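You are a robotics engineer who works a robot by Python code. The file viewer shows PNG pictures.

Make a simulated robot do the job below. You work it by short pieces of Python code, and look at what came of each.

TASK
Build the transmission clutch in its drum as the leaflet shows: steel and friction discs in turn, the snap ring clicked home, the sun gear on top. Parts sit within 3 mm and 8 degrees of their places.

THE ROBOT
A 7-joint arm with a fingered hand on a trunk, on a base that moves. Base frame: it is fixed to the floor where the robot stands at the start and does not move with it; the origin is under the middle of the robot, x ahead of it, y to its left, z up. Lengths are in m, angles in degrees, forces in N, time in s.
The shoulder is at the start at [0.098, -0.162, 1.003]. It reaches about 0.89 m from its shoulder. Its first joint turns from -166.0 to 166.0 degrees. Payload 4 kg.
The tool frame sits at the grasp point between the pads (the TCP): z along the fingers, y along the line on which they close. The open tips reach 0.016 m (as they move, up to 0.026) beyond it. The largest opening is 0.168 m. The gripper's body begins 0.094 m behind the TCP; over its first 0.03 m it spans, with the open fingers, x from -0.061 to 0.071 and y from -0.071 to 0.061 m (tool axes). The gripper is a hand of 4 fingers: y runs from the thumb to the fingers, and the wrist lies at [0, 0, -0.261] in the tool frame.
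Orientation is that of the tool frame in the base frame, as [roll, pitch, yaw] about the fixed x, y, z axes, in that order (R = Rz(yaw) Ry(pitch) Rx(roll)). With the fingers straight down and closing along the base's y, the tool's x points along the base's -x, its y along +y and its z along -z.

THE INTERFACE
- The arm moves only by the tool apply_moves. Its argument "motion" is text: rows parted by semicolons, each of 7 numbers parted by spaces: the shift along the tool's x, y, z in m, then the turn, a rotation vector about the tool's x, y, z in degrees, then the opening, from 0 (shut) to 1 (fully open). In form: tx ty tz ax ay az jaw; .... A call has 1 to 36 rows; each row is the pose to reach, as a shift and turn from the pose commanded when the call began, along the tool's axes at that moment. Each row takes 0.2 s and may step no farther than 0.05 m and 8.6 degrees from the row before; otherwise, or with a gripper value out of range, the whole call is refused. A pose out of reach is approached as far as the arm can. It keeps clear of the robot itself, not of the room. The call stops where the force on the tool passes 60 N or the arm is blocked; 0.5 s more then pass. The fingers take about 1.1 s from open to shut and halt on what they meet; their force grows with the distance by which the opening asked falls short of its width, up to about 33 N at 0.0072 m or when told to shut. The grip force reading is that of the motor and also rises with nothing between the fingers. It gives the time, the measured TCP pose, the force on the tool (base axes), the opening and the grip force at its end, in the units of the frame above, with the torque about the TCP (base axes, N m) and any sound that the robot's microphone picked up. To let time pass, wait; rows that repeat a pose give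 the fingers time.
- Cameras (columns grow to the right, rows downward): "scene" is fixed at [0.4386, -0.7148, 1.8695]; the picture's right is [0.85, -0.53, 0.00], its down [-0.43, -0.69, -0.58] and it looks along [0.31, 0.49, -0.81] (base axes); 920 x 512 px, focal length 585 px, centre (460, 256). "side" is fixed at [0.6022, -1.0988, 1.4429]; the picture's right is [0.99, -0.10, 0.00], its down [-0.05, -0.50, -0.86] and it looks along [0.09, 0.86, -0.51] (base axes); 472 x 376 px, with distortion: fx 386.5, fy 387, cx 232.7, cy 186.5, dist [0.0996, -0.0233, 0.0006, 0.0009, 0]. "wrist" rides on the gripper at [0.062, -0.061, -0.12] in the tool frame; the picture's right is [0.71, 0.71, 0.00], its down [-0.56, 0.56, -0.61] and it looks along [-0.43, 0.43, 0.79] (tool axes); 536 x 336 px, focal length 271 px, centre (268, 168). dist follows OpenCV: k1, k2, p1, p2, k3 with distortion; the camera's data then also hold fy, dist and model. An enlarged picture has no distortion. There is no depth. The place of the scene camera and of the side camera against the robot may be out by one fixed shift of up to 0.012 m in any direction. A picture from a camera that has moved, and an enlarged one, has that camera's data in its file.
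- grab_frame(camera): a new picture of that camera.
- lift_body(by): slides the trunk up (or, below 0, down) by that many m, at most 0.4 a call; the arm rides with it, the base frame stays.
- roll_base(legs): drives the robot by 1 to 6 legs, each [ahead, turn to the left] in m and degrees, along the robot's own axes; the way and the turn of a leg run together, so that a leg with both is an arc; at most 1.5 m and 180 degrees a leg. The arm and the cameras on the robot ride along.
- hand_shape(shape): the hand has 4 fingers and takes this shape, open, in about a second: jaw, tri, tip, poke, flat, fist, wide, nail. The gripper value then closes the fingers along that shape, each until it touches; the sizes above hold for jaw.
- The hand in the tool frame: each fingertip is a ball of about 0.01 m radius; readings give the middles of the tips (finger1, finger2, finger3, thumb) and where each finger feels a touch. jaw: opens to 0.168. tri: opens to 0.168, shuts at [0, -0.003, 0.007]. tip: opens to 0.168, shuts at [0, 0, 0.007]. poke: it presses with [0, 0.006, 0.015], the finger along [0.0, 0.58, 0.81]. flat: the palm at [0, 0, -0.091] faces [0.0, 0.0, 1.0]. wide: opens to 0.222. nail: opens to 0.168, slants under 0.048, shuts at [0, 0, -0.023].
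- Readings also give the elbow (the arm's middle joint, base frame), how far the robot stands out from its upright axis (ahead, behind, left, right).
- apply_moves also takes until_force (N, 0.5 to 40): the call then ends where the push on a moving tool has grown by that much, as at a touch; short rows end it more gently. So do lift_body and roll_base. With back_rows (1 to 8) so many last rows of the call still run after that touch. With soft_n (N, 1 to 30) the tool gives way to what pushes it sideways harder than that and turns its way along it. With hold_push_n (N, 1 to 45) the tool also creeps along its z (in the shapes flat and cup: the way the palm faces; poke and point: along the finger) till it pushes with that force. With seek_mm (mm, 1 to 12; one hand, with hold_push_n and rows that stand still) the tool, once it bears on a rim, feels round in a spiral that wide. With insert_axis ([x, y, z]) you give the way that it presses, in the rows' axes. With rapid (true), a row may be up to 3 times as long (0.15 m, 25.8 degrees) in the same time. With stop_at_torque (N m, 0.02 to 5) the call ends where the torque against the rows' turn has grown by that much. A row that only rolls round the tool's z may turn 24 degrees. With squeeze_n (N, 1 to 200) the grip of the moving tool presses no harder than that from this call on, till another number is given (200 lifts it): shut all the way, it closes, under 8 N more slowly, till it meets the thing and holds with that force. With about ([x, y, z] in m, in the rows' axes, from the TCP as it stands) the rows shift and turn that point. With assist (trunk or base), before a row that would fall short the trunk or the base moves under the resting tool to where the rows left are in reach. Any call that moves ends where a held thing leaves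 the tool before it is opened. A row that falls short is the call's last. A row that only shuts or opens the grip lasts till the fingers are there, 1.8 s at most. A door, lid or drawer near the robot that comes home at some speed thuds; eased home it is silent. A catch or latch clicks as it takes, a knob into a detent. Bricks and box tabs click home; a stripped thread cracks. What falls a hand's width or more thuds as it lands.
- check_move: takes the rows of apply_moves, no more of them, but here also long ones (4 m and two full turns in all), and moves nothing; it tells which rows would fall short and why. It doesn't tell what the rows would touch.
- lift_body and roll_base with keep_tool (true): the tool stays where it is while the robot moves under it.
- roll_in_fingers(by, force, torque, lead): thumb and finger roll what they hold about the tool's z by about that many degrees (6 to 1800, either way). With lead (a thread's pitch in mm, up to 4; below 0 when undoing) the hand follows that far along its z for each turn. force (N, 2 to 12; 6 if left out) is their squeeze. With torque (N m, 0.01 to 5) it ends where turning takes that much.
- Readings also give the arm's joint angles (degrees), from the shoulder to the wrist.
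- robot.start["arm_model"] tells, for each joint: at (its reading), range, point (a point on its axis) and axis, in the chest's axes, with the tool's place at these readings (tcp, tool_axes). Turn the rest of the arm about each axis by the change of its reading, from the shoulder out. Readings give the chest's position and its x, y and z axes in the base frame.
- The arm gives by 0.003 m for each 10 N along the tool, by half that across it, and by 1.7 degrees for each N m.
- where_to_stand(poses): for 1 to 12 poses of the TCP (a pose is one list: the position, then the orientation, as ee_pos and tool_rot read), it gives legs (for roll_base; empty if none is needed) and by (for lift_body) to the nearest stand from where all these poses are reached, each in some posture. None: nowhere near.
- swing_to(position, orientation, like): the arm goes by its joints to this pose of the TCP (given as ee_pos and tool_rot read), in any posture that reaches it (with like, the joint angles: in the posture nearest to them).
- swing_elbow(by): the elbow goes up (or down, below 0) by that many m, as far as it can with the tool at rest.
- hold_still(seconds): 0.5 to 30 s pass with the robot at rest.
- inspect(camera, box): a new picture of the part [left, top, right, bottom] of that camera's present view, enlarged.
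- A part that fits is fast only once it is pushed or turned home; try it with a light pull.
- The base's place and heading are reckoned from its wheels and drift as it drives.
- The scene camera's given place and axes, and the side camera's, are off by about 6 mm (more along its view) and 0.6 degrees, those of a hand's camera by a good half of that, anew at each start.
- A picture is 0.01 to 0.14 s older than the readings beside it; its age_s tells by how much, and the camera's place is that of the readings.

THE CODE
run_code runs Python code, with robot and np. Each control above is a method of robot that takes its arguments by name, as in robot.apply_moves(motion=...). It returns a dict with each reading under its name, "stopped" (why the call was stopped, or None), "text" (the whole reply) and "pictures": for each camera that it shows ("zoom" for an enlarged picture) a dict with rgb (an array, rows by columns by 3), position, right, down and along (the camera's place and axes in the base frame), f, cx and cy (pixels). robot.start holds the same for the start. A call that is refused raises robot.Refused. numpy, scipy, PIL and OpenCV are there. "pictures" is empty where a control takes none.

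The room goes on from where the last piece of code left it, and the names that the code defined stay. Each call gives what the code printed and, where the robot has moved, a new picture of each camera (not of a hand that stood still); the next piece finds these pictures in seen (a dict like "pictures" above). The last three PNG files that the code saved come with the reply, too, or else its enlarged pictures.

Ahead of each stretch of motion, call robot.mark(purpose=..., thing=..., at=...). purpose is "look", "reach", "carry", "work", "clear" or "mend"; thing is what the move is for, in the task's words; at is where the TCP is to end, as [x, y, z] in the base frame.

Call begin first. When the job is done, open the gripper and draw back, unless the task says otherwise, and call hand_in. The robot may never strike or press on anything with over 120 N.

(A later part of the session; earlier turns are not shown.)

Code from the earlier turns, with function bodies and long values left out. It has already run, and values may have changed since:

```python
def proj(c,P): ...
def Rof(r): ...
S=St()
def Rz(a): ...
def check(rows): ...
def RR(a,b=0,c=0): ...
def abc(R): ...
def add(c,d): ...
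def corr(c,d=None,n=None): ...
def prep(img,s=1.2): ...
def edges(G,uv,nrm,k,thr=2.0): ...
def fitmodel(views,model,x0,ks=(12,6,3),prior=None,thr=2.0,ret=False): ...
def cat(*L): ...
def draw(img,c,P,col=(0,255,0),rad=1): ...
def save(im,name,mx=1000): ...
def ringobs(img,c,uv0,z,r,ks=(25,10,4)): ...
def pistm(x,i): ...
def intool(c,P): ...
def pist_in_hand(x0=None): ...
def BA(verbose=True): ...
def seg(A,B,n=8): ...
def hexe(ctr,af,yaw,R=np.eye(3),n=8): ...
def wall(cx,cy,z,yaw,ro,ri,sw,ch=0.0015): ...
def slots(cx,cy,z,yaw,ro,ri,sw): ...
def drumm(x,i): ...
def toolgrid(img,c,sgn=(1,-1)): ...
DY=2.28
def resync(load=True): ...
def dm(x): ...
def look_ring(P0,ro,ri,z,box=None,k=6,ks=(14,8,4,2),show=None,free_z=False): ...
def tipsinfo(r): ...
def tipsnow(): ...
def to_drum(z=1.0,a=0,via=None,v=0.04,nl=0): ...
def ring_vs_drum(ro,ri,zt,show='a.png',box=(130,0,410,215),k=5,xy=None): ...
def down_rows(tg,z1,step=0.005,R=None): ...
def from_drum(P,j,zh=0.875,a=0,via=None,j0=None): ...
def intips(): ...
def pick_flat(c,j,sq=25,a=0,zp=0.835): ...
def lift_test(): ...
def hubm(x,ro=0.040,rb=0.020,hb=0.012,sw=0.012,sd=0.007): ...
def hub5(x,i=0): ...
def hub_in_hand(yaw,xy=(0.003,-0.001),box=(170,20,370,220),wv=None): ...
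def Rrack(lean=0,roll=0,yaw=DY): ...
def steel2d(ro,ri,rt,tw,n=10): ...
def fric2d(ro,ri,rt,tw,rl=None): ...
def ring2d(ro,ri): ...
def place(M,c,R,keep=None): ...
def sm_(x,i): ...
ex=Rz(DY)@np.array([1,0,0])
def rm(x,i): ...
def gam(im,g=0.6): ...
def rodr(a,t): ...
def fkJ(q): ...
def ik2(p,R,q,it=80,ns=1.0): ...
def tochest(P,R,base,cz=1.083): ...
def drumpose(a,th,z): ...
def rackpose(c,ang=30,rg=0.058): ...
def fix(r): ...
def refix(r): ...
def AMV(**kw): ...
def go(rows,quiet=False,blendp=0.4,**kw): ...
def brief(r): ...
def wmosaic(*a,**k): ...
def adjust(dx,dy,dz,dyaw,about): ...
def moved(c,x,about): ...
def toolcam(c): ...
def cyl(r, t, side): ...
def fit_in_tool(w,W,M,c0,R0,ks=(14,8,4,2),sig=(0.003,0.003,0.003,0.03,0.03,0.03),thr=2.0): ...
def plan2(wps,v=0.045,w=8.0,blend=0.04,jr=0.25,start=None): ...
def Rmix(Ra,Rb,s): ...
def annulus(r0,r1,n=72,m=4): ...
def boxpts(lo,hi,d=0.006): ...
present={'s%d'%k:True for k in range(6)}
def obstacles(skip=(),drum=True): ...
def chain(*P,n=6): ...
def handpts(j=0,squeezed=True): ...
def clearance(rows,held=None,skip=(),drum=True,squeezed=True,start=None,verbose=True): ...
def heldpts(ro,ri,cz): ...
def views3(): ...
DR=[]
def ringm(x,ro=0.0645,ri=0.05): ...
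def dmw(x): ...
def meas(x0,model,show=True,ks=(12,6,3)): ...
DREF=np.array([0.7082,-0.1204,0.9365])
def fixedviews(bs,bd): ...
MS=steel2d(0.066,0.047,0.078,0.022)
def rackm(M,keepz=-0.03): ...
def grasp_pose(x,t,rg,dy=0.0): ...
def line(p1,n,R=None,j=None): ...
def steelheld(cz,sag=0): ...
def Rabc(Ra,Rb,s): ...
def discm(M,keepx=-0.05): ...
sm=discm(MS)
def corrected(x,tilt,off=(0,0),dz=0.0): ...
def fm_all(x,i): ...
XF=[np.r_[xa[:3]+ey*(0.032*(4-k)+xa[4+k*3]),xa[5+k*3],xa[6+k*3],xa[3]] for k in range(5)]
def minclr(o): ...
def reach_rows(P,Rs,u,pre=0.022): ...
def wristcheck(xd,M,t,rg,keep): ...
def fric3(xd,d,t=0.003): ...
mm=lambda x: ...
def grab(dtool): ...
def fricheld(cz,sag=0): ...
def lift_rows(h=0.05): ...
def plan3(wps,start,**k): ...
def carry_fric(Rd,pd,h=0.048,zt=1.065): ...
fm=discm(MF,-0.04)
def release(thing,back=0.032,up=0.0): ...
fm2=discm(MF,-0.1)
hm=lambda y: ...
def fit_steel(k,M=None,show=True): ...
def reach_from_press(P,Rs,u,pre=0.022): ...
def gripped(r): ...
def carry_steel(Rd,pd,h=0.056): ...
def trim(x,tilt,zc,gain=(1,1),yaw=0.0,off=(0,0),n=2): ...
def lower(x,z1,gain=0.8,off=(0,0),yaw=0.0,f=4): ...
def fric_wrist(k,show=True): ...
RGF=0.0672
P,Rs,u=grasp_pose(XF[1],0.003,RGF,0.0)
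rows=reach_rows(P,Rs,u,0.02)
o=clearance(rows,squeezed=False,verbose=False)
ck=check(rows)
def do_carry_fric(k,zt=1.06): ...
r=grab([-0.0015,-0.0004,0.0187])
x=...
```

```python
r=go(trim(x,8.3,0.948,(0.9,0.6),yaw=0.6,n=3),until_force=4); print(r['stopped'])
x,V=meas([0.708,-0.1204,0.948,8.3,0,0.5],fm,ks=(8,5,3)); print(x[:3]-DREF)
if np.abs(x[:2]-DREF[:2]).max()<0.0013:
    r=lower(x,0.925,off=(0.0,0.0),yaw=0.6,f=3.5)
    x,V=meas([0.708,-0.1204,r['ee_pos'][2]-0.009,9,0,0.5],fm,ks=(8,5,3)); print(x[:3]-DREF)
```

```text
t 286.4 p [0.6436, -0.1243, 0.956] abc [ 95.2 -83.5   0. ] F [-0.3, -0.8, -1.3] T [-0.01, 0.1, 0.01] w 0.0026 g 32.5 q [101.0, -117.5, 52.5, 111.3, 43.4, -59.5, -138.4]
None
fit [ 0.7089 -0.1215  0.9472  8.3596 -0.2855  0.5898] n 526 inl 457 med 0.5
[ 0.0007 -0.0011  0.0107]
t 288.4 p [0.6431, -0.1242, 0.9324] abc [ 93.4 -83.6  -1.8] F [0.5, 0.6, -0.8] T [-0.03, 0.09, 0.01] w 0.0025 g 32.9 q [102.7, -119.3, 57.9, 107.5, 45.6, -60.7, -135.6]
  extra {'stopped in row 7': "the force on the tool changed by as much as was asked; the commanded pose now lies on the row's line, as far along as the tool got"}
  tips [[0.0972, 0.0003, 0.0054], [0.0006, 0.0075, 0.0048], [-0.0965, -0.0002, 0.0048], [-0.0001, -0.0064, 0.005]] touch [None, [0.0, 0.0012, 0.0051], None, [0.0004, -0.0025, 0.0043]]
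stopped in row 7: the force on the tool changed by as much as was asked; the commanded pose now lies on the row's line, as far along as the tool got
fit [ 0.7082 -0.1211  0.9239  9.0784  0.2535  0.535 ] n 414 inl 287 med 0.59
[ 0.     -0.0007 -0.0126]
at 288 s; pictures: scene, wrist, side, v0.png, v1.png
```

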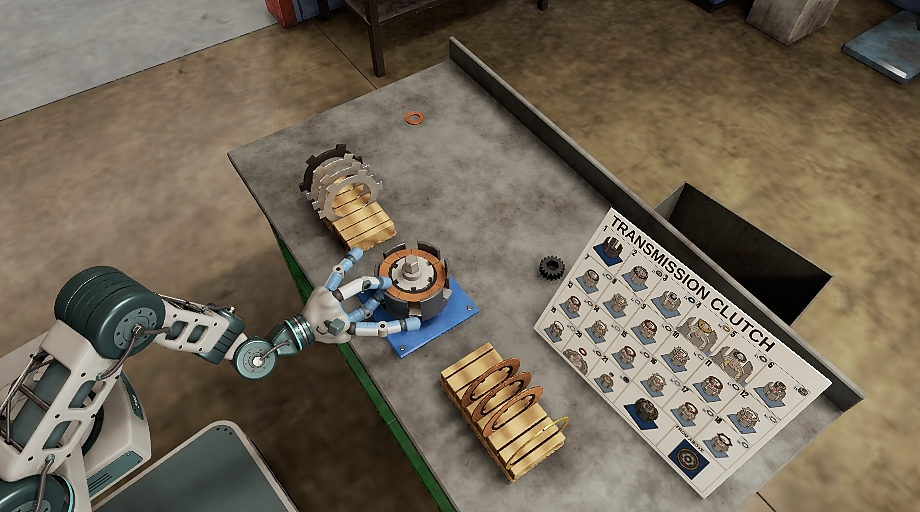

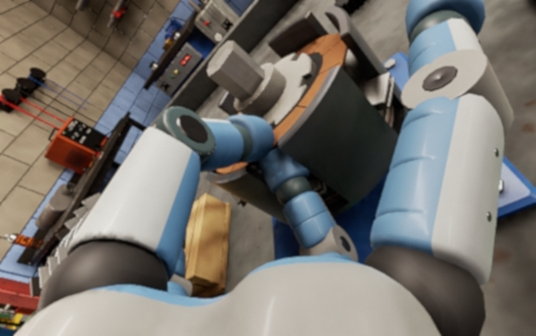

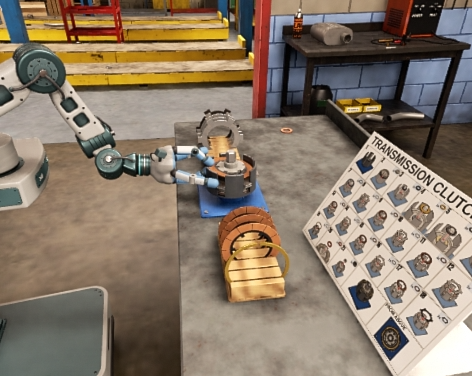

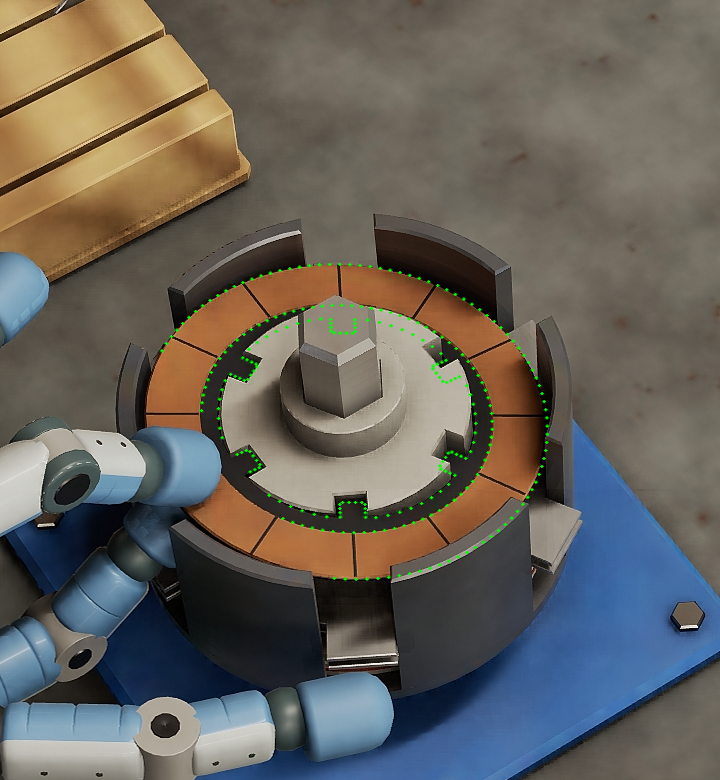

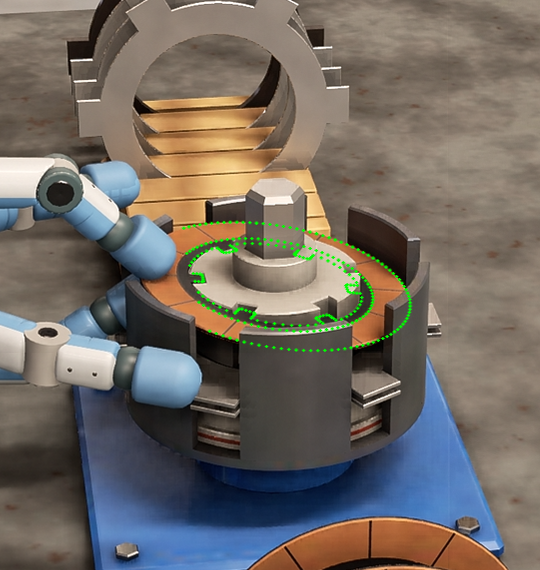

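```python
def release_f(thing='friction disc',back=0.028):
    p=S.p.copy(); R=S.R.copy()
    robot.mark(purpose='clear',thing=thing,at=list(p-back*ex))
    rows=[(p-d*ex+[0,0,h],R,0.05) for d,h in ((0.002,0.001),(0.006,0.0),(0.011,-0.002),(0.018,-0.002),(back,0.002))]
    r=go(rows); tipsinfo(r); print(r['stopped']); return r
def fric_state(ztop):
    ws,cs=wmosaic(355,205,475,335,cam='scene'); wd,cd=wmosaic(185,120,275,215,cam='side')
    V=[(ws,corr(cs)),(wd,corr(cd))]
    for (w,c),d in zip(V,DR): c['pos']=c['pos']+(DREF-d)
    G=[(prep(w),c) for w,c in V]; best=None
    for x0 in ([0.7082,-0.1206,ztop,0,0,0.6],[0.7082,-0.1206,0.922,10.3,0,0.6],[0.7082,-0.1206,ztop+0.008,7,0,0.6]):
        x=fitmodel(G,lambda x,i:fm2(x),x0,ks=(8,4,3))
        P,T=fm2(x); uv=proj(G[0][1],P); dd=proj(G[0][1],P+T*1e-4)-uv; dd/=np.linalg.norm(dd,axis=1)[:,None]; n=np.c_[-dd[:,1],dd[:,0]]
        e,ok=edges(G[0][0],uv,n,3); sc=(ok&(np.linalg.norm(e-uv,axis=1)<1.5)).sum()
        if best is None or sc>best[0]: best=(sc,x)
    x=best[1]; print('state',best[0],x)
    for i,(w,c) in enumerate(V): save(draw(w,c,fm2(x)[0]),'v%d.png'%i)
    return x
r=release_f(); x=fric_state(0.9039)
```

```text
t 289.8 p [0.6146, -0.1243, 0.9351] abc [ 93.4 -83.5  -1.8] F [-0.9, 0.0, -0.5] T [-0.01, 0.02, 0.02] w 0.0072 g 0.0 q [109.3, -126.7, 57.2, 110.1, 49.0, -61.4, -131.9]
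  tips [[0.1172, 0.0007, -0.0071], [-0.0004, 0.0134, 0.0056], [-0.1172, -0.0006, -0.0068], [0.0003, -0.0119, 0.0071]] touch None
None
fit [ 0.7072 -0.1208  0.9038  0.2897 -0.041   2.4121] n 344 inl 262 med 0.72
fit [ 0.7074 -0.1219  0.9236 13.6274 -0.3599  1.4452] n 310 inl 159 med 1.46
fit [ 0.7078 -0.1212  0.9106  7.0226 -0.6341 -1.038 ] n 284 inl 182 med 0.92
state 152 [ 0.7072 -0.1208  0.9038  0.2897 -0.041   2.4121]
at 290 s; pictures: scene, wrist, side, v0.png, v1.png
```

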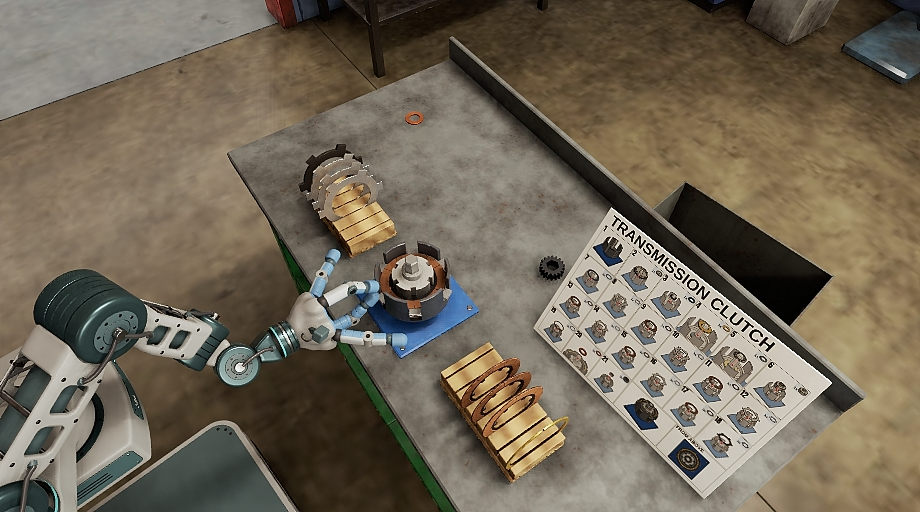

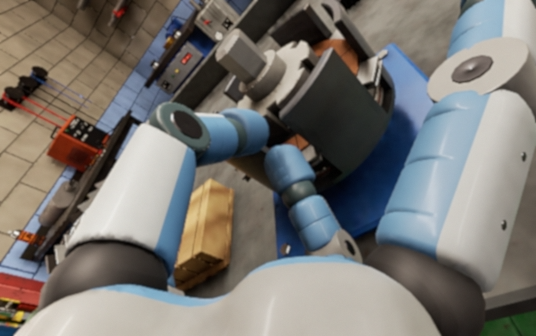

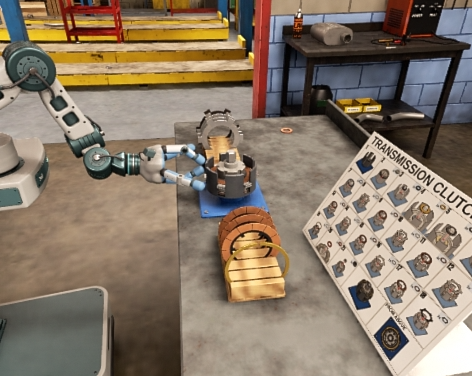

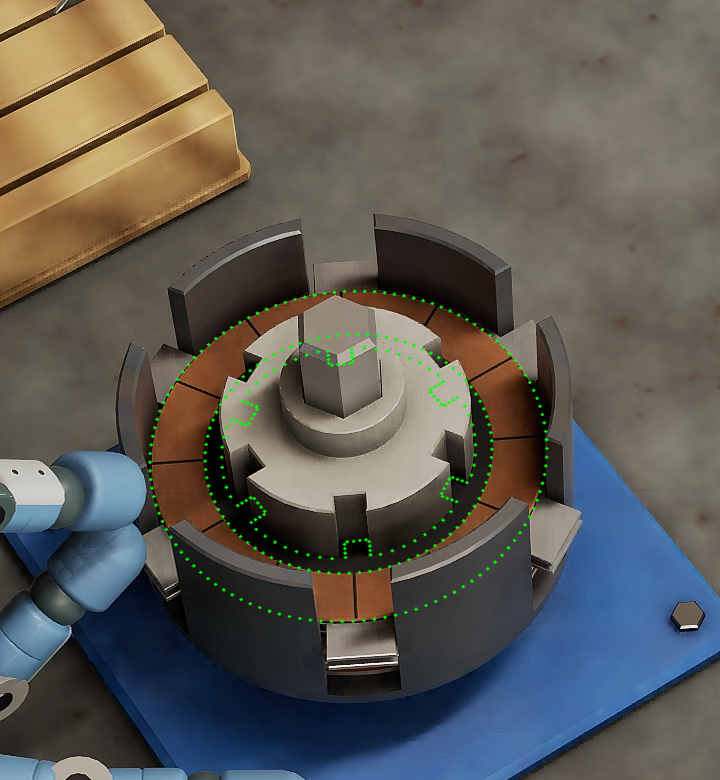

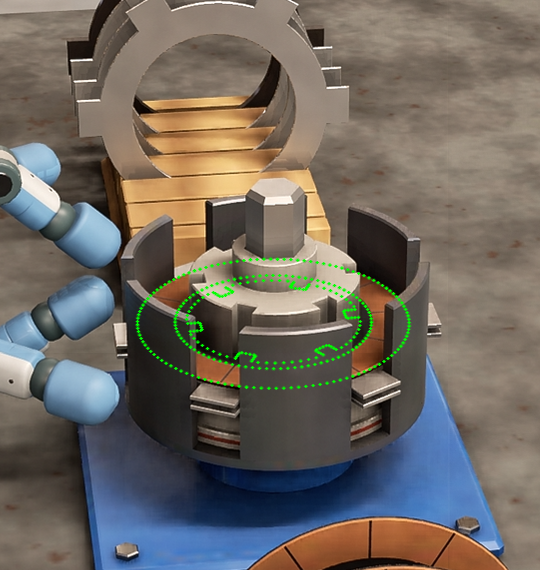

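```python
def reach_rows(P,Rs,u,pre=0.022):
    p=S.p.copy(); R=S.R.copy(); e=P+(pre+0.025)*u
    a=p+(e-p)*[0,0.11,0.52]; a[0]=0.602; b=p+(e-p)*[0.55,0.76,1]+[0,0,0.012]
    return plan2([(a,Rmix(R,Rs,0.2),0.05),(b,Rmix(R,Rs,0.78),0.05),(e,Rs,0.05),(P+pre*u,Rs,0.05)])
def do_reach_steel(k,rows_fn=reach_rows):
    xk=fit_steel(k,show=False)
    P,Rs,u=grasp_pose(xk,0.002,0.0755,0.0); print(P,abc(Rs))
    rows=rows_fn(P,Rs,u); o=clearance(rows,squeezed=False,verbose=False); ck=check(rows); print(minclr(o),ck)
    if ck.startswith('every') and min(minclr(o)[1:])>3:
        robot.mark(purpose='reach',thing='steel disc',at=list(P))
        r=go(rows); tipsinfo(r)
        return wristcheck(xk,MS,0.002,0.0755,lambda P:(P[:,1]>-0.03)&(P[:,0]<-0.02))
def do_carry_steel(k):
    present['s%d'%k]=False
    Rd=Rz(2.2)@RR(90+DY,-88.3); pd=np.array([*DREF[:2],0.976])-0.0742*ex+[0,0.0015,0]
    rows=carry_steel(Rd,pd); o=clearance(rows,steelheld(0.0766,8),verbose=False); ck=check(rows); print(minclr(o),ck)
    if ck.startswith('every') and min(minclr(o)[5:])>8:
        robot.mark(purpose='carry',thing='steel disc',at=[0.634,-0.123,0.93])
        r=go(rows); tipsinfo(r)
        x,V=meas([0.708,-0.1204,0.963,11.5,0,0],sm,ks=(16,10,6,3)); print(x[:3]-DREF); return x
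d=do_reach_steel(2)
if d is not None and abs(d[0][0])<0.003 and abs(d[0][1])<0.0025 and abs(d[0][1]-d[1][1])<0.0025:
    r=grab(d[0]*[0.9,0.8,1]+[0,-0.0002,0])
    if gripped(r): x=do_carry_steel(2)
```

```text
fit [ 0.6977  0.1334  0.9034 -1.323  -0.2912  0.2489] n 294 inl 271 med 0.47
[0.6602 0.1343 0.969 ] [  2.5289  -1.323  -29.7088]
[6, 10, 16, 28, 39, 52, 66, 76, 88, 72, 58, 43, 32, 21, 6] every row is in reach
fingertips at the last pose, as now bent (base frame): [[0.544, 0.128, 0.937], [0.651, 0.147, 0.984], [0.747, 0.14, 1.055], [0.653, 0.122, 0.983]]
t 293.4 p [0.6511, 0.1336, 0.9887] abc [  2.5  -1.2 -29.6] F [-0.1, -0.8, -0.7] T [-0.01, -0.03, 0.02] w 0.0087 g 0.0 q [55.5, -95.5, 43.4, 64.6, 32.8, 46.5, -72.7]
  tips [[0.1238, 0.0, -0.0133], [-0.0004, 0.0134, 0.0056], [-0.1241, 0.0006, -0.0124], [-0.0002, -0.0137, 0.0066]] touch None
fit [ 0.6966  0.1273  0.9044 -2.8666 -0.323  -3.4733] n 53 inl 44 med 0.65
in tool [array([0.0018, 0.0007, 0.0217]), array([ 0.0022, -0.0012,  0.0204])]
t 294.9 p [0.6577, 0.1346, 0.9703] abc [  2.6  -1.3 -29.7] F [0.8, 0.3, 0.5] T [-0.01, -0.02, 0.0] w 0.0087 g 0.1 q [55.3, -94.4, 45.7, 64.5, 31.1, 44.5, -71.5]
  tips [[0.1238, 0.0, -0.0133], [-0.0004, 0.0134, 0.0056], [-0.1241, 0.0006, -0.0124], [-0.0002, -0.0137, 0.0066]] touch None
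None
t 296.7 p [0.6578, 0.1345, 0.9704] abc [  2.6  -1.3 -29.6] F [-0.5, 0.7, -0.3] T [0.01, 0.04, -0.03] w 0.0012 g 33.7 q [55.3, -94.3, 45.7, 64.5, 31.1, 44.5, -71.5]
  extra {'mean force': [0.1, 0.14, 0.01]}
  tips [[0.1039, -0.0001, 0.0007], [-0.0004, 0.0084, 0.0046], [-0.1046, -0.0007, 0.0025], [0.0007, -0.0056, 0.005]] touch [None, [0.0004, 0.0019, 0.0054], None, [0.0005, -0.0013, 0.0049]]
[0, -1, 0, 3, 11, 14, 16, 19, 24, 36, 51, 56, 52, 53, 44, 41, 42, 41, 33, 23, 11] every row is in reach
fingertips at the last pose, as now bent (base frame): [[0.643, -0.225, 0.976], [0.639, -0.122, 0.968], [0.628, -0.017, 0.976], [0.639, -0.121, 0.982]]
t 301.4 p [0.6341, -0.1242, 0.9747] abc [101.2 -88.3   6.7] F [-0.4, -0.4, -1.4] T [0.0, 0.09, -0.02] w 0.0012 g 32.6 q [94.3, -117.6, 57.2, 115.4, 72.8, -60.5, -108.7]
  tips [[0.0978, -0.0004, 0.005], [0.0, 0.0068, 0.0051], [-0.0971, 0.0001, 0.0056], [0.0003, -0.0069, 0.0049]] touch [None, [-0.0005, 0.0007, 0.0066], None, [-0.0003, -0.0021, 0.0042]]
fit [ 0.7076 -0.1178  0.9576 14.3785 -0.1385  0.1124] n 370 inl 341 med 0.48
[-0.0006  0.0026  0.0211]
at 301 s; pictures: scene, wrist, side, v2.png, v0.png, v1.png
```

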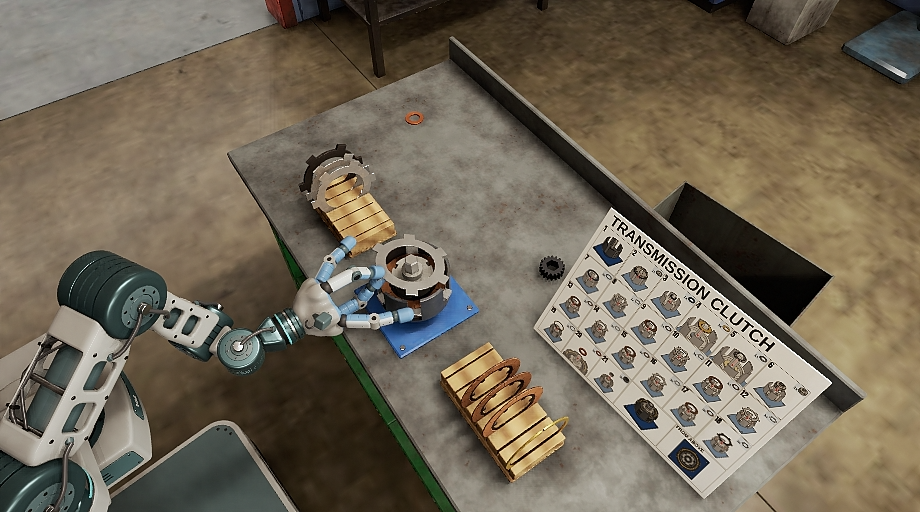

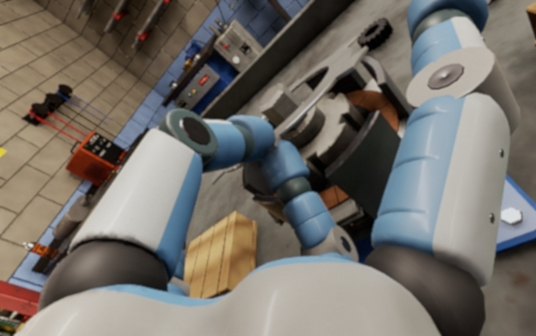

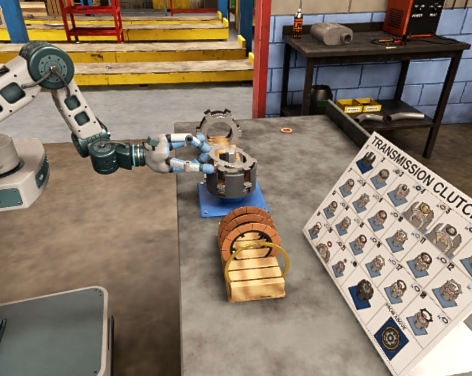

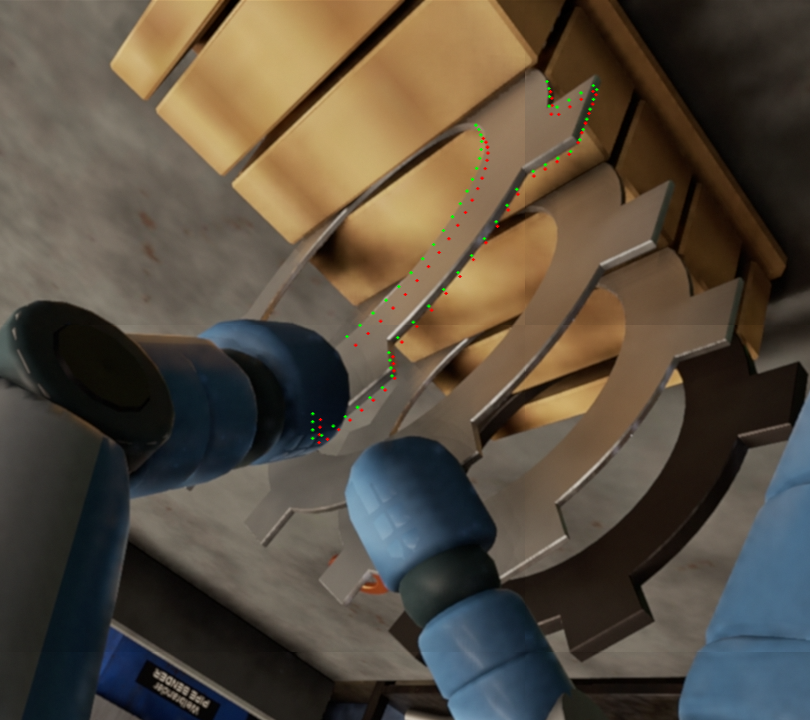

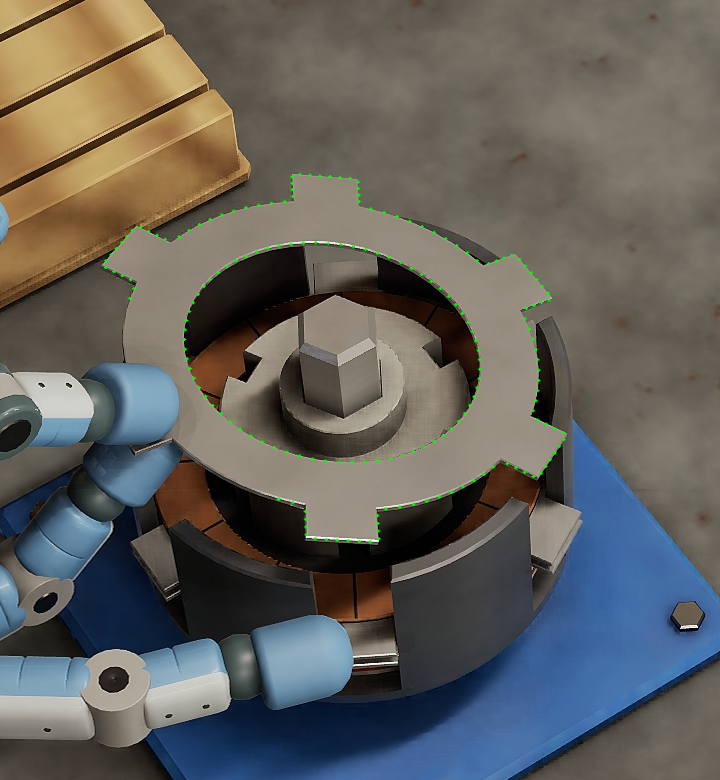

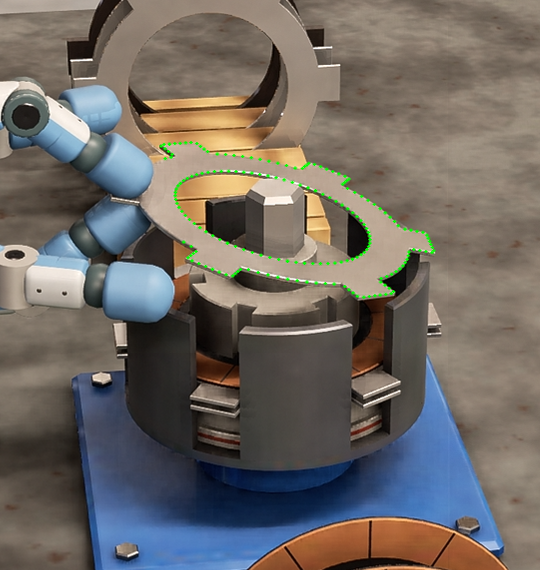

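```python
rows=trim(x,11.5,0.954,(0.9,1.35)); print(check(rows+[(rows[-1][0]-[0,0,0.04],rows[-1][1],0)]))
r=go(rows)
x,V=meas([0.708,-0.1204,0.954,11.5,0,0],sm,ks=(8,5,3)); print(x[:3]-DREF)
```

```text
every row is in reach
fingertips at the last pose, as now bent (base frame): [[0.646, -0.223, 0.929], [0.639, -0.125, 0.922], [0.632, -0.028, 0.929], [0.639, -0.125, 0.936]]
t 302.2 p [0.6332, -0.1259, 0.9696] abc [ -76.1  -88.8 -170.5] F [0.2, -0.8, -1.2] T [-0.03, 0.07, -0.01] w 0.0012 g 33.1 q [102.4, -123.2, 64.6, 105.5, 72.8, -63.0, -109.6]
fit [ 0.7079 -0.1218  0.9552 12.6067  0.1258 -0.2659] n 358 inl 333 med 0.47
[-0.0003 -0.0014  0.0187]
at 302 s; pictures: scene, wrist, side, v0.png, v1.png
```

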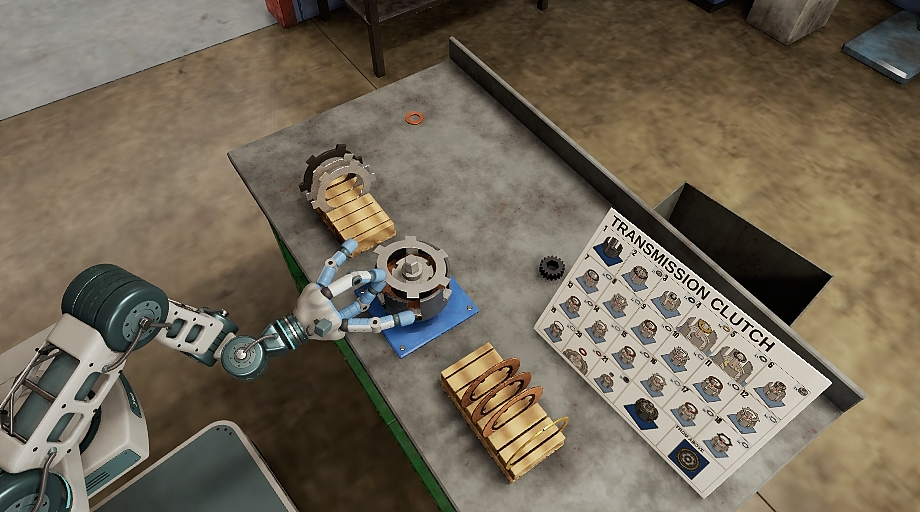

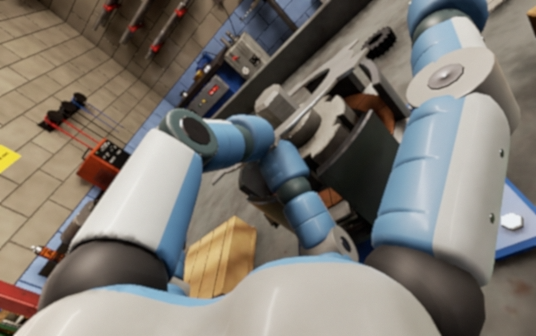

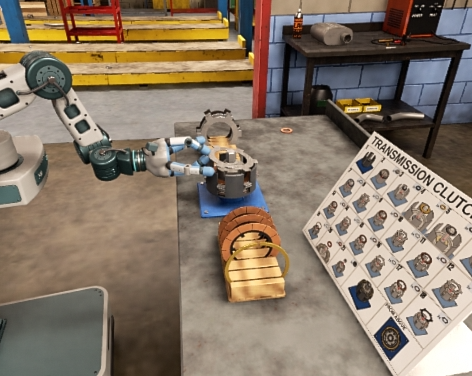

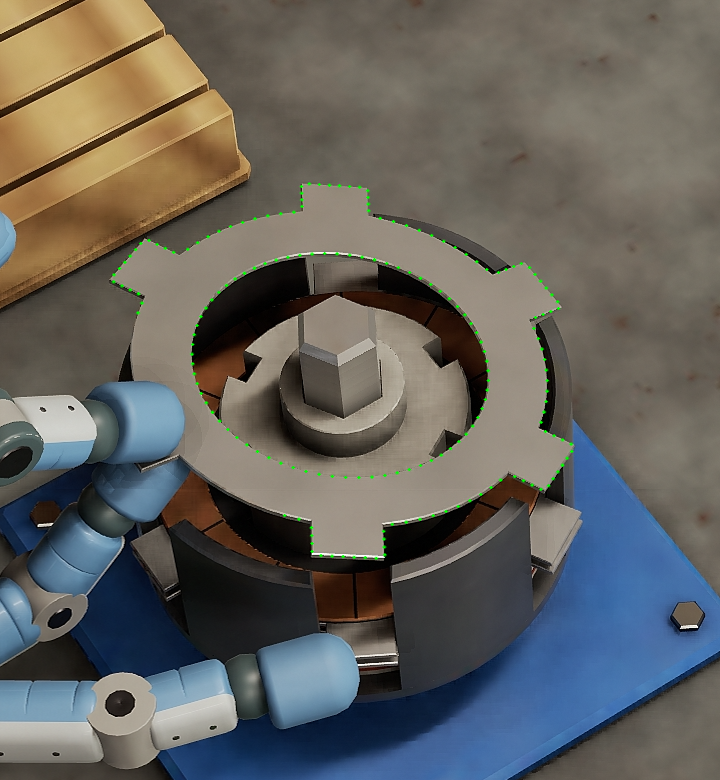

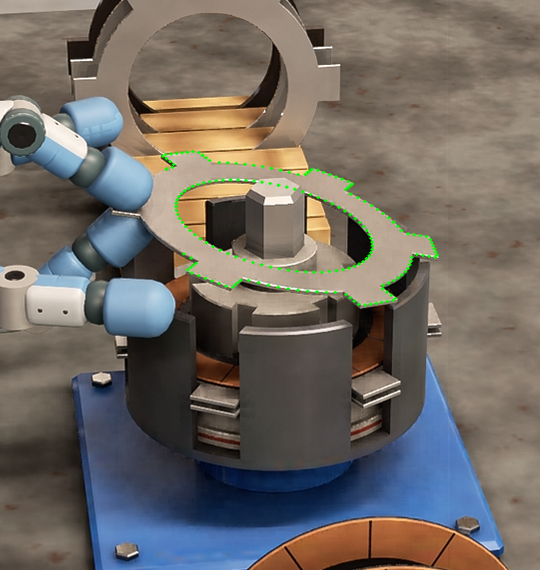

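```python
r=lower(x,0.9305,gain=0.9,off=(-0.0002,0.0003))
x,V=meas([0.708,-0.1204,r['ee_pos'][2]-0.013,11.5,0,0],sm,ks=(8,5,3)); print(x[:3]-DREF)
if r['ee_pos'][2]<0.934 and abs(x[3]-11.5)<2.0 and abs(x[4])<1.5 and np.abs(x[:2]-DREF[:2]).max()<0.0012:
    r=release('steel disc',0.03,0.003)
    x,V=meas([0.708,-0.1204,0.9059,0,0,0],discm(MS,-0.1),ks=(8,4,3)); print(x[:3]-DREF)
```

```text
t 304.2 p [0.6333, -0.1259, 0.933] abc [ -74.4  -88.5 -168.7] F [-1.9, -1.8, -1.1] T [0.11, 0.02, -0.02] w 0.0012 g 32.9 q [104.5, -125.0, 70.8, 99.4, 73.0, -63.4, -109.2]
  tips [[0.0978, -0.0004, 0.005], [0.0, 0.0068, 0.0051], [-0.0971, 0.0001, 0.0056], [0.0003, -0.0069, 0.0049]] touch [None, [0.0008, 0.0005, 0.0059], None, [-0.0018, -0.0021, 0.0042]]
None
fit [ 0.7085 -0.1194  0.9184 10.9594 -0.3528 -0.5226] n 181 inl 105 med 1.22
[ 0.0003  0.001  -0.0181]
t 305.7 p [0.6048, -0.1265, 0.9371] abc [ -76.1  -88.8 -170.5] F [-0.4, 0.0, -0.8] T [0.0, -0.02, 0.0] w 0.0077 g 0.0 q [114.7, -134.3, 71.8, 99.1, 73.9, -64.5, -108.3]
  tips [[0.1136, 0.0011, -0.0037], [0.0006, 0.0128, 0.0057], [-0.1146, 0.0006, -0.0039], [0.0003, -0.0128, 0.0066]] touch None
None
fit [ 0.7083 -0.1209  0.9061  0.2321  0.1639  0.5862] n 287 inl 246 med 0.45
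[ 0.0001 -0.0005 -0.0304]
at 306 s; pictures: scene, wrist, side, v0.png, v1.png
```

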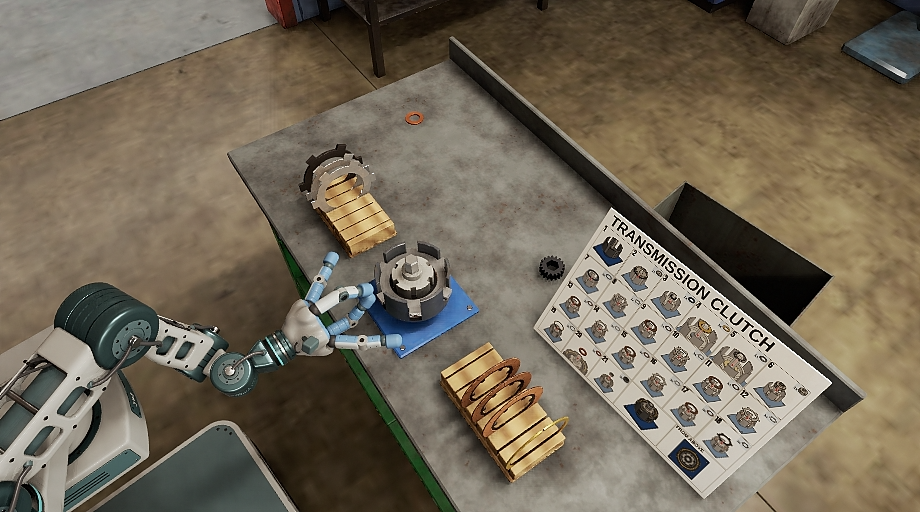

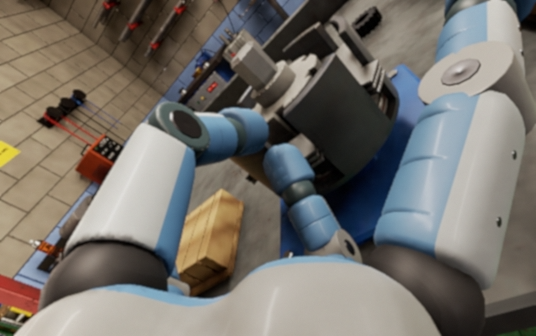

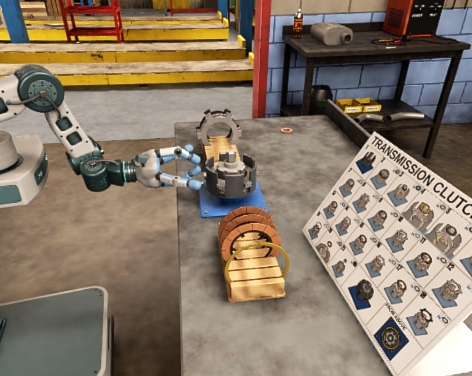

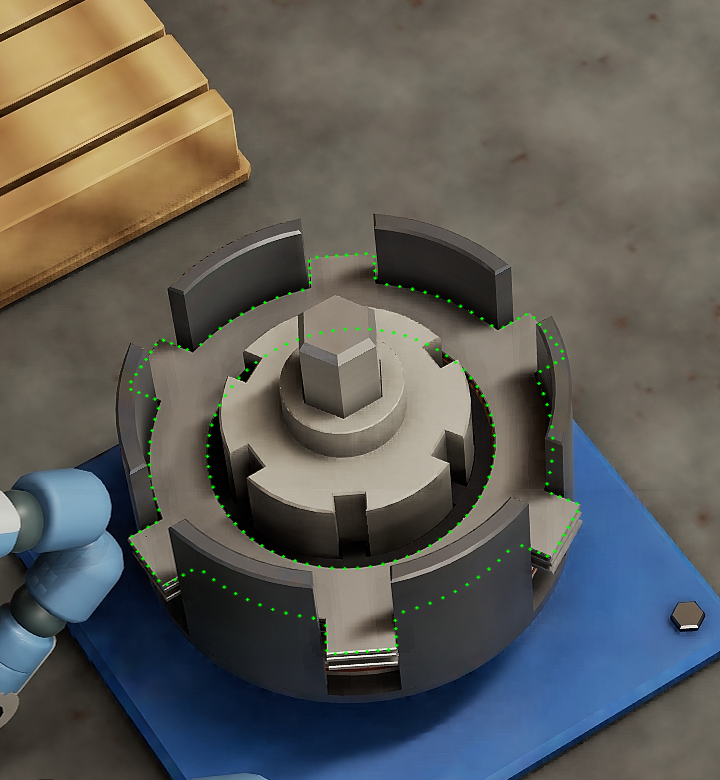

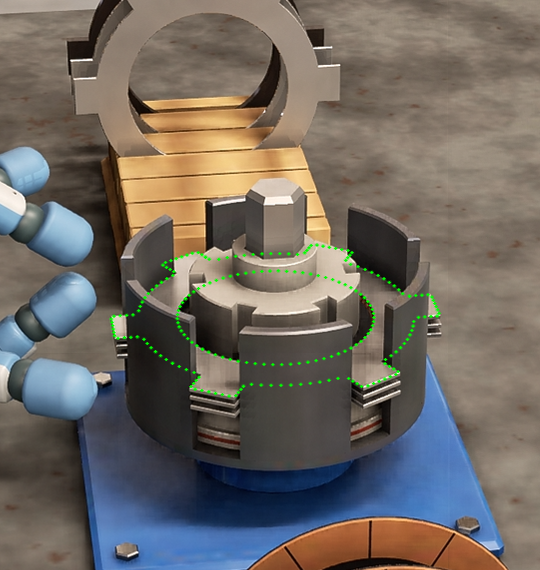

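```python
def do_reach_fric(k,rg,rows_fn=reach_rows):
    P,Rs,u=grasp_pose(XF[k],0.003,rg,0.0); print(P,abc(Rs))
    rows=rows_fn(P,Rs,u,0.02); o=clearance(rows,squeezed=False,verbose=False); ck=check(rows); print(minclr(o),ck)
    if ck.startswith('every') and min(minclr(o))>5:
        robot.mark(purpose='reach',thing='friction disc',at=list(P))
        r=go(rows); tipsinfo(r)
        d0=Rof(r).T@(P-np.array(r['ee_pos'])); dc=Rof(r).T@(P-S.p); xw=fric_wrist(k); print('reading',d0,'cmd',dc,'wrist',d0+xw)
        return d0,dc,d0+xw
d=do_reach_fric(2,0.068)
```

```text
[ 0.6858 -0.3789  0.953 ] [  2.4347  -0.3138 -28.9602]
[14, 16, 18, 24, 30, 38, 48, 61, 75, 89, 82, 67, 51, 38, 22, 10] every row is in reach
fingertips at the last pose, as now bent (base frame): [[0.576, -0.383, 0.919], [0.679, -0.366, 0.965], [0.774, -0.373, 1.029], [0.68, -0.391, 0.965]]
t 310.1 p [0.6782, -0.3773, 0.9688] abc [  2.5  -0.5 -28.9] F [-0.7, 0.6, 0.4] T [0.05, -0.01, -0.01] w 0.0092 g 0.0 q [84.5, -56.2, 39.6, 75.8, -12.1, 36.6, -102.1]
  tips [[0.1244, -0.0007, -0.0133], [0.0, 0.0138, 0.0061], [-0.124, 0.0, -0.0134], [0.0003, -0.0137, 0.0069]] touch None
fit [-0.0006 -0.0012  0.0003] n 140 inl 76 med 1.2
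reading [ 0.0011 -0.0018  0.0174] cmd [ 0.0004 -0.0007  0.0189] wrist [ 0.0005 -0.003   0.0177]
at 310 s; pictures: scene, wrist, side, v2.png
```

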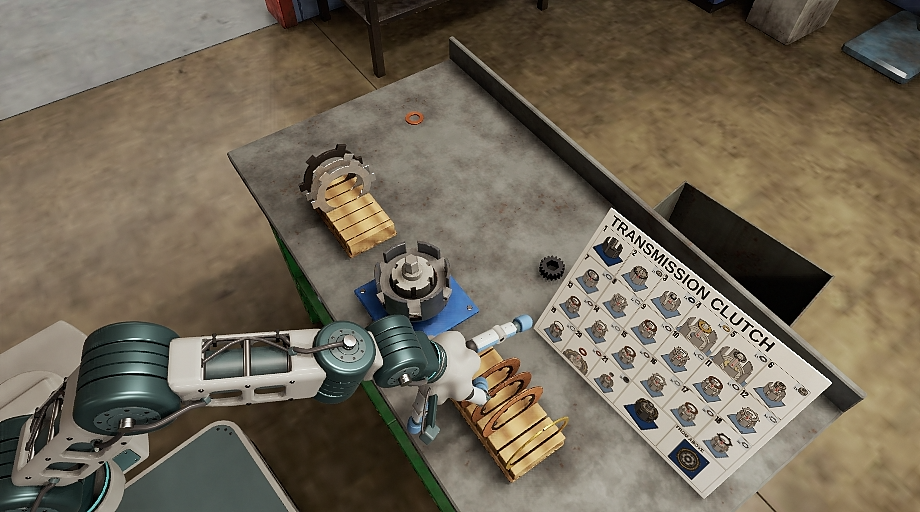

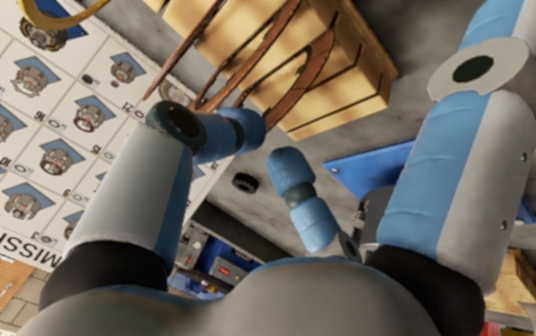

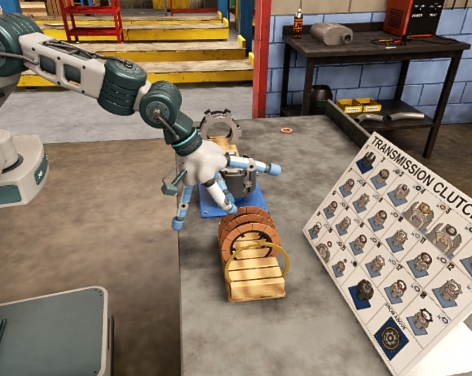

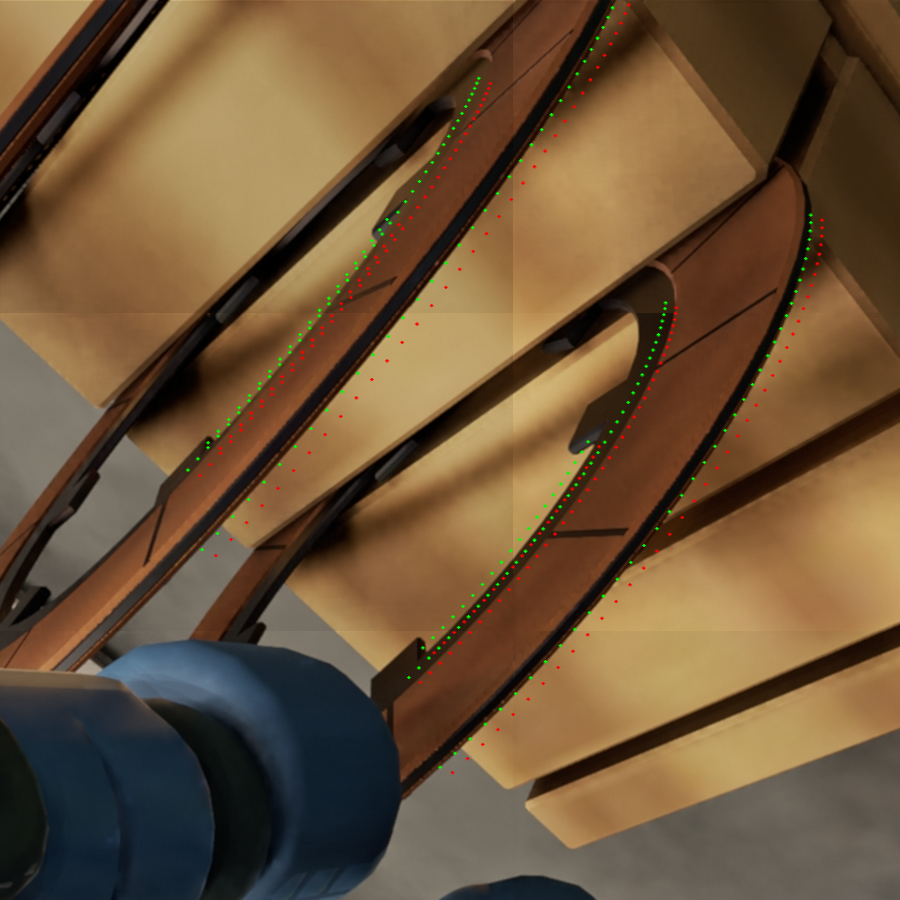

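```python
r=grab([0.0012,-0.0017,0.0171])
if gripped(r): x=do_carry_fric(2)
```

```text
t 311.5 p [0.6836, -0.3799, 0.9558] abc [  2.5  -0.5 -28.8] F [0.0, -0.5, -0.6] T [0.02, 0.03, -0.01] w 0.0092 g 0.1 q [83.8, -55.5, 41.6, 75.4, -11.9, 35.1, -102.5]
  tips [[0.1244, -0.0007, -0.0133], [0.0, 0.0138, 0.0061], [-0.124, 0.0, -0.0134], [0.0003, -0.0137, 0.0069]] touch None
None
t 312.5 p [0.6835, -0.3799, 0.9554] abc [  2.5  -0.5 -28.8] F [0.1, 0.5, -0.3] T [-0.01, -0.01, 0.01] w 0.0 g 32.8 q [83.8, -55.5, 41.6, 75.4, -11.9, 35.1, -102.5]
  extra {'mean force': [0.14, -0.14, 0.13]}
  tips [[0.1217, -0.0001, -0.0103], [-0.0006, 0.008, 0.0048], [-0.1209, 0.0005, -0.0101], [-0.0004, -0.006, 0.0053]] touch [None, [0.0003, 0.002, 0.0057], None, [0.0003, -0.0013, 0.005]]
[-1, 0, 1, 8, 23, 22, 18, 18, 23, 37, 53, 72, 94, 78, 62, 48, 30, 19, 8] every row is in reach
fingertips at the last pose, as now bent (base frame): [[0.644, -0.245, 0.977], [0.648, -0.123, 0.967], [0.623, -0.004, 0.977], [0.649, -0.123, 0.982]]
t 316.8 p [0.6426, -0.1228, 0.9757] abc [ 96.4 -81.9   1.4] F [0.1, -1.0, -1.5] T [0.01, 0.09, -0.01] w 0.0009 g 32.6 q [98.8, -115.5, 46.3, 115.1, 39.5, -56.2, -142.7]
  tips [[0.0985, 0.0004, 0.0049], [0.0004, 0.0081, 0.0061], [-0.0972, 0.0006, 0.0055], [-0.0004, -0.006, 0.0053]] touch [None, [-0.0004, 0.0006, 0.0052], None, [0.0002, -0.0011, 0.0055]]
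fit [ 0.7114 -0.1185  0.9622 10.4725 -0.4452  0.7217] n 537 inl 457 med 0.47
[0.0032 0.0019 0.0257] TCP r 0.07055091168589991
at 317 s; pictures: scene, wrist, side, v0.png, v1.png
```

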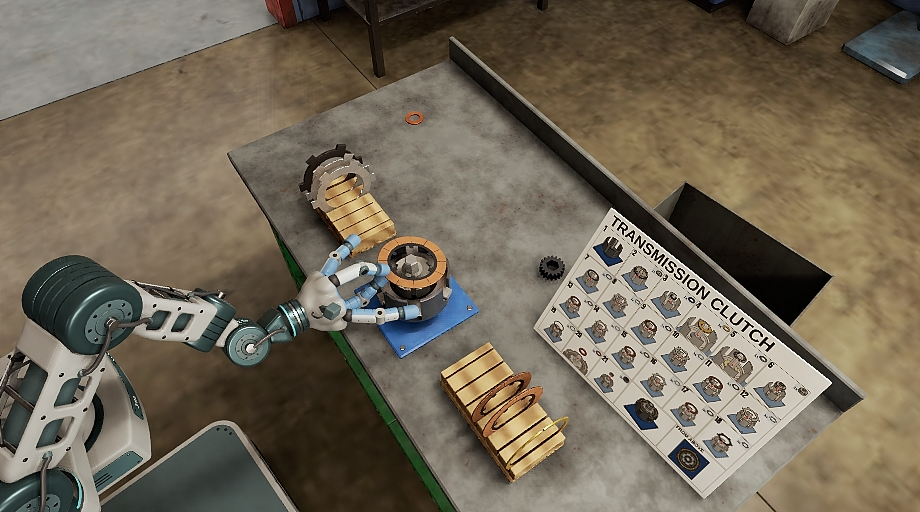

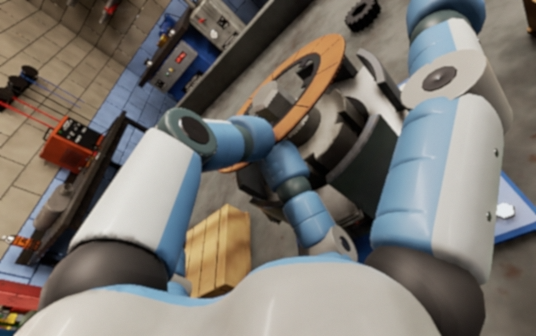

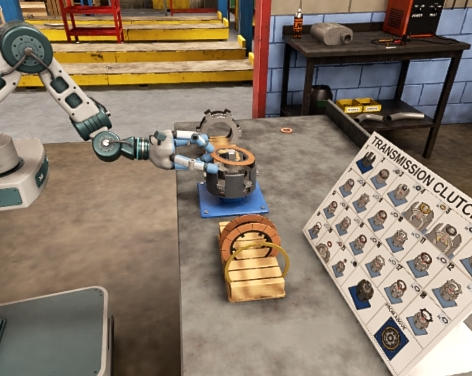

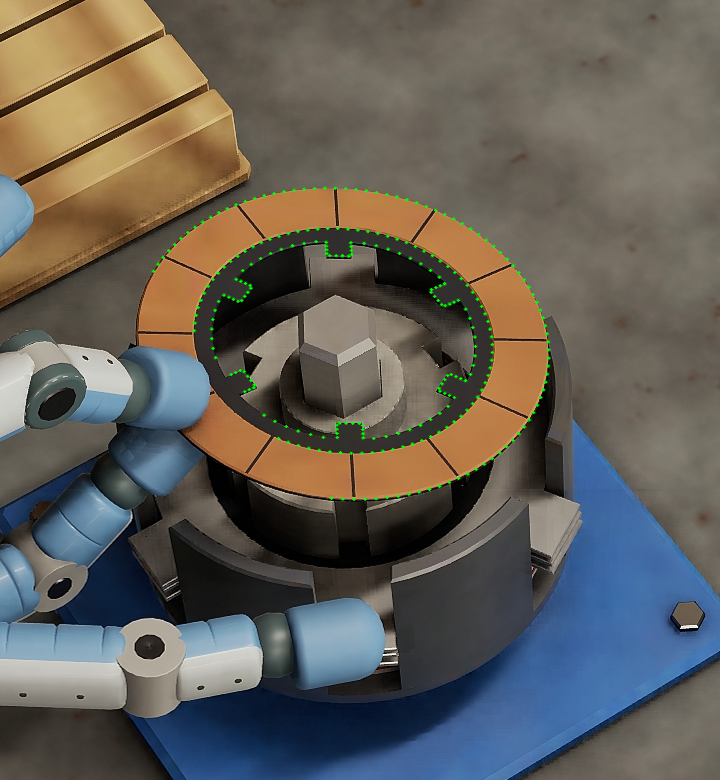

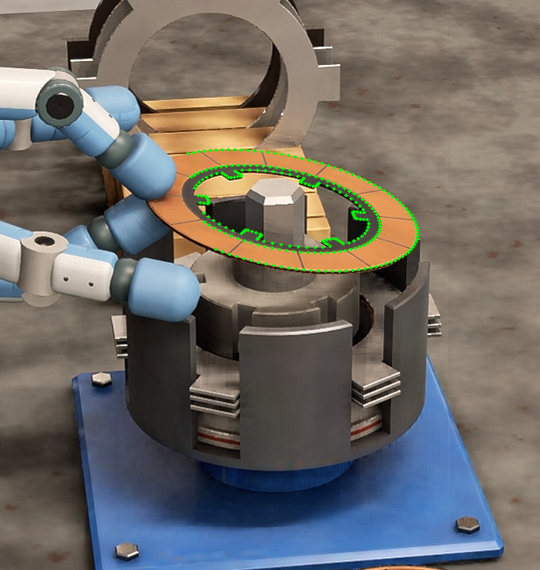

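```python
r=go(trim(x,9.3,0.947,(0.9,0.65),yaw=0.6,n=3),until_force=4); print(r['stopped'])
x,V=meas([0.708,-0.1204,0.947,9.3,0,0.5],fm,ks=(8,5,3)); print(x[:3]-DREF)
if np.abs(x[:2]-DREF[:2]).max()<0.0015:
    r=lower(x,0.928,off=(0.0,0.0002),yaw=0.6,f=4.5)
    x,V=meas([0.708,-0.1204,r['ee_pos'][2]-0.011,9.5,0,0.5],fm,ks=(8,5,3)); print(x[:3]-DREF)
```

```text
t 318.4 p [0.6413, -0.1247, 0.9588] abc [ 92.2 -83.4  -2.6] F [1.2, -0.9, -1.1] T [-0.03, 0.05, 0.0] w 0.0009 g 32.4 q [102.2, -118.7, 51.7, 111.5, 42.8, -58.9, -138.8]
None
fit [ 0.709  -0.1202  0.9488  8.9395  0.0986  0.5853] n 520 inl 457 med 0.51
[0.0008 0.0002 0.0123]
t 320.4 p [0.6388, -0.1254, 0.9361] abc [ 91.5 -83.3  -3.4] F [0.3, -0.5, 0.3] T [0.02, 0.12, -0.06] w 0.001 g 33.4 q [103.7, -120.3, 57.0, 108.0, 45.0, -60.0, -136.1]
  extra {'stopped in row 7': "the force on the tool changed by as much as was asked; the commanded pose now lies on the row's line, as far along as the tool got"}
  tips [[0.0985, 0.0004, 0.0049], [-0.0001, 0.0063, 0.0054], [-0.0972, 0.0006, 0.0055], [-0.0004, -0.006, 0.0053]] touch [None, [0.0004, 0.0008, 0.0052], None, [0.0002, -0.0014, 0.0048]]
stopped in row 7: the force on the tool changed by as much as was asked; the commanded pose now lies on the row's line, as far along as the tool got
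fit [ 0.7081 -0.1204  0.9257  9.2644  0.1036  0.896 ] n 404 inl 288 med 0.58
[-0.0001 -0.     -0.0108]
at 320 s; pictures: scene, wrist, side, v0.png, v1.png
```

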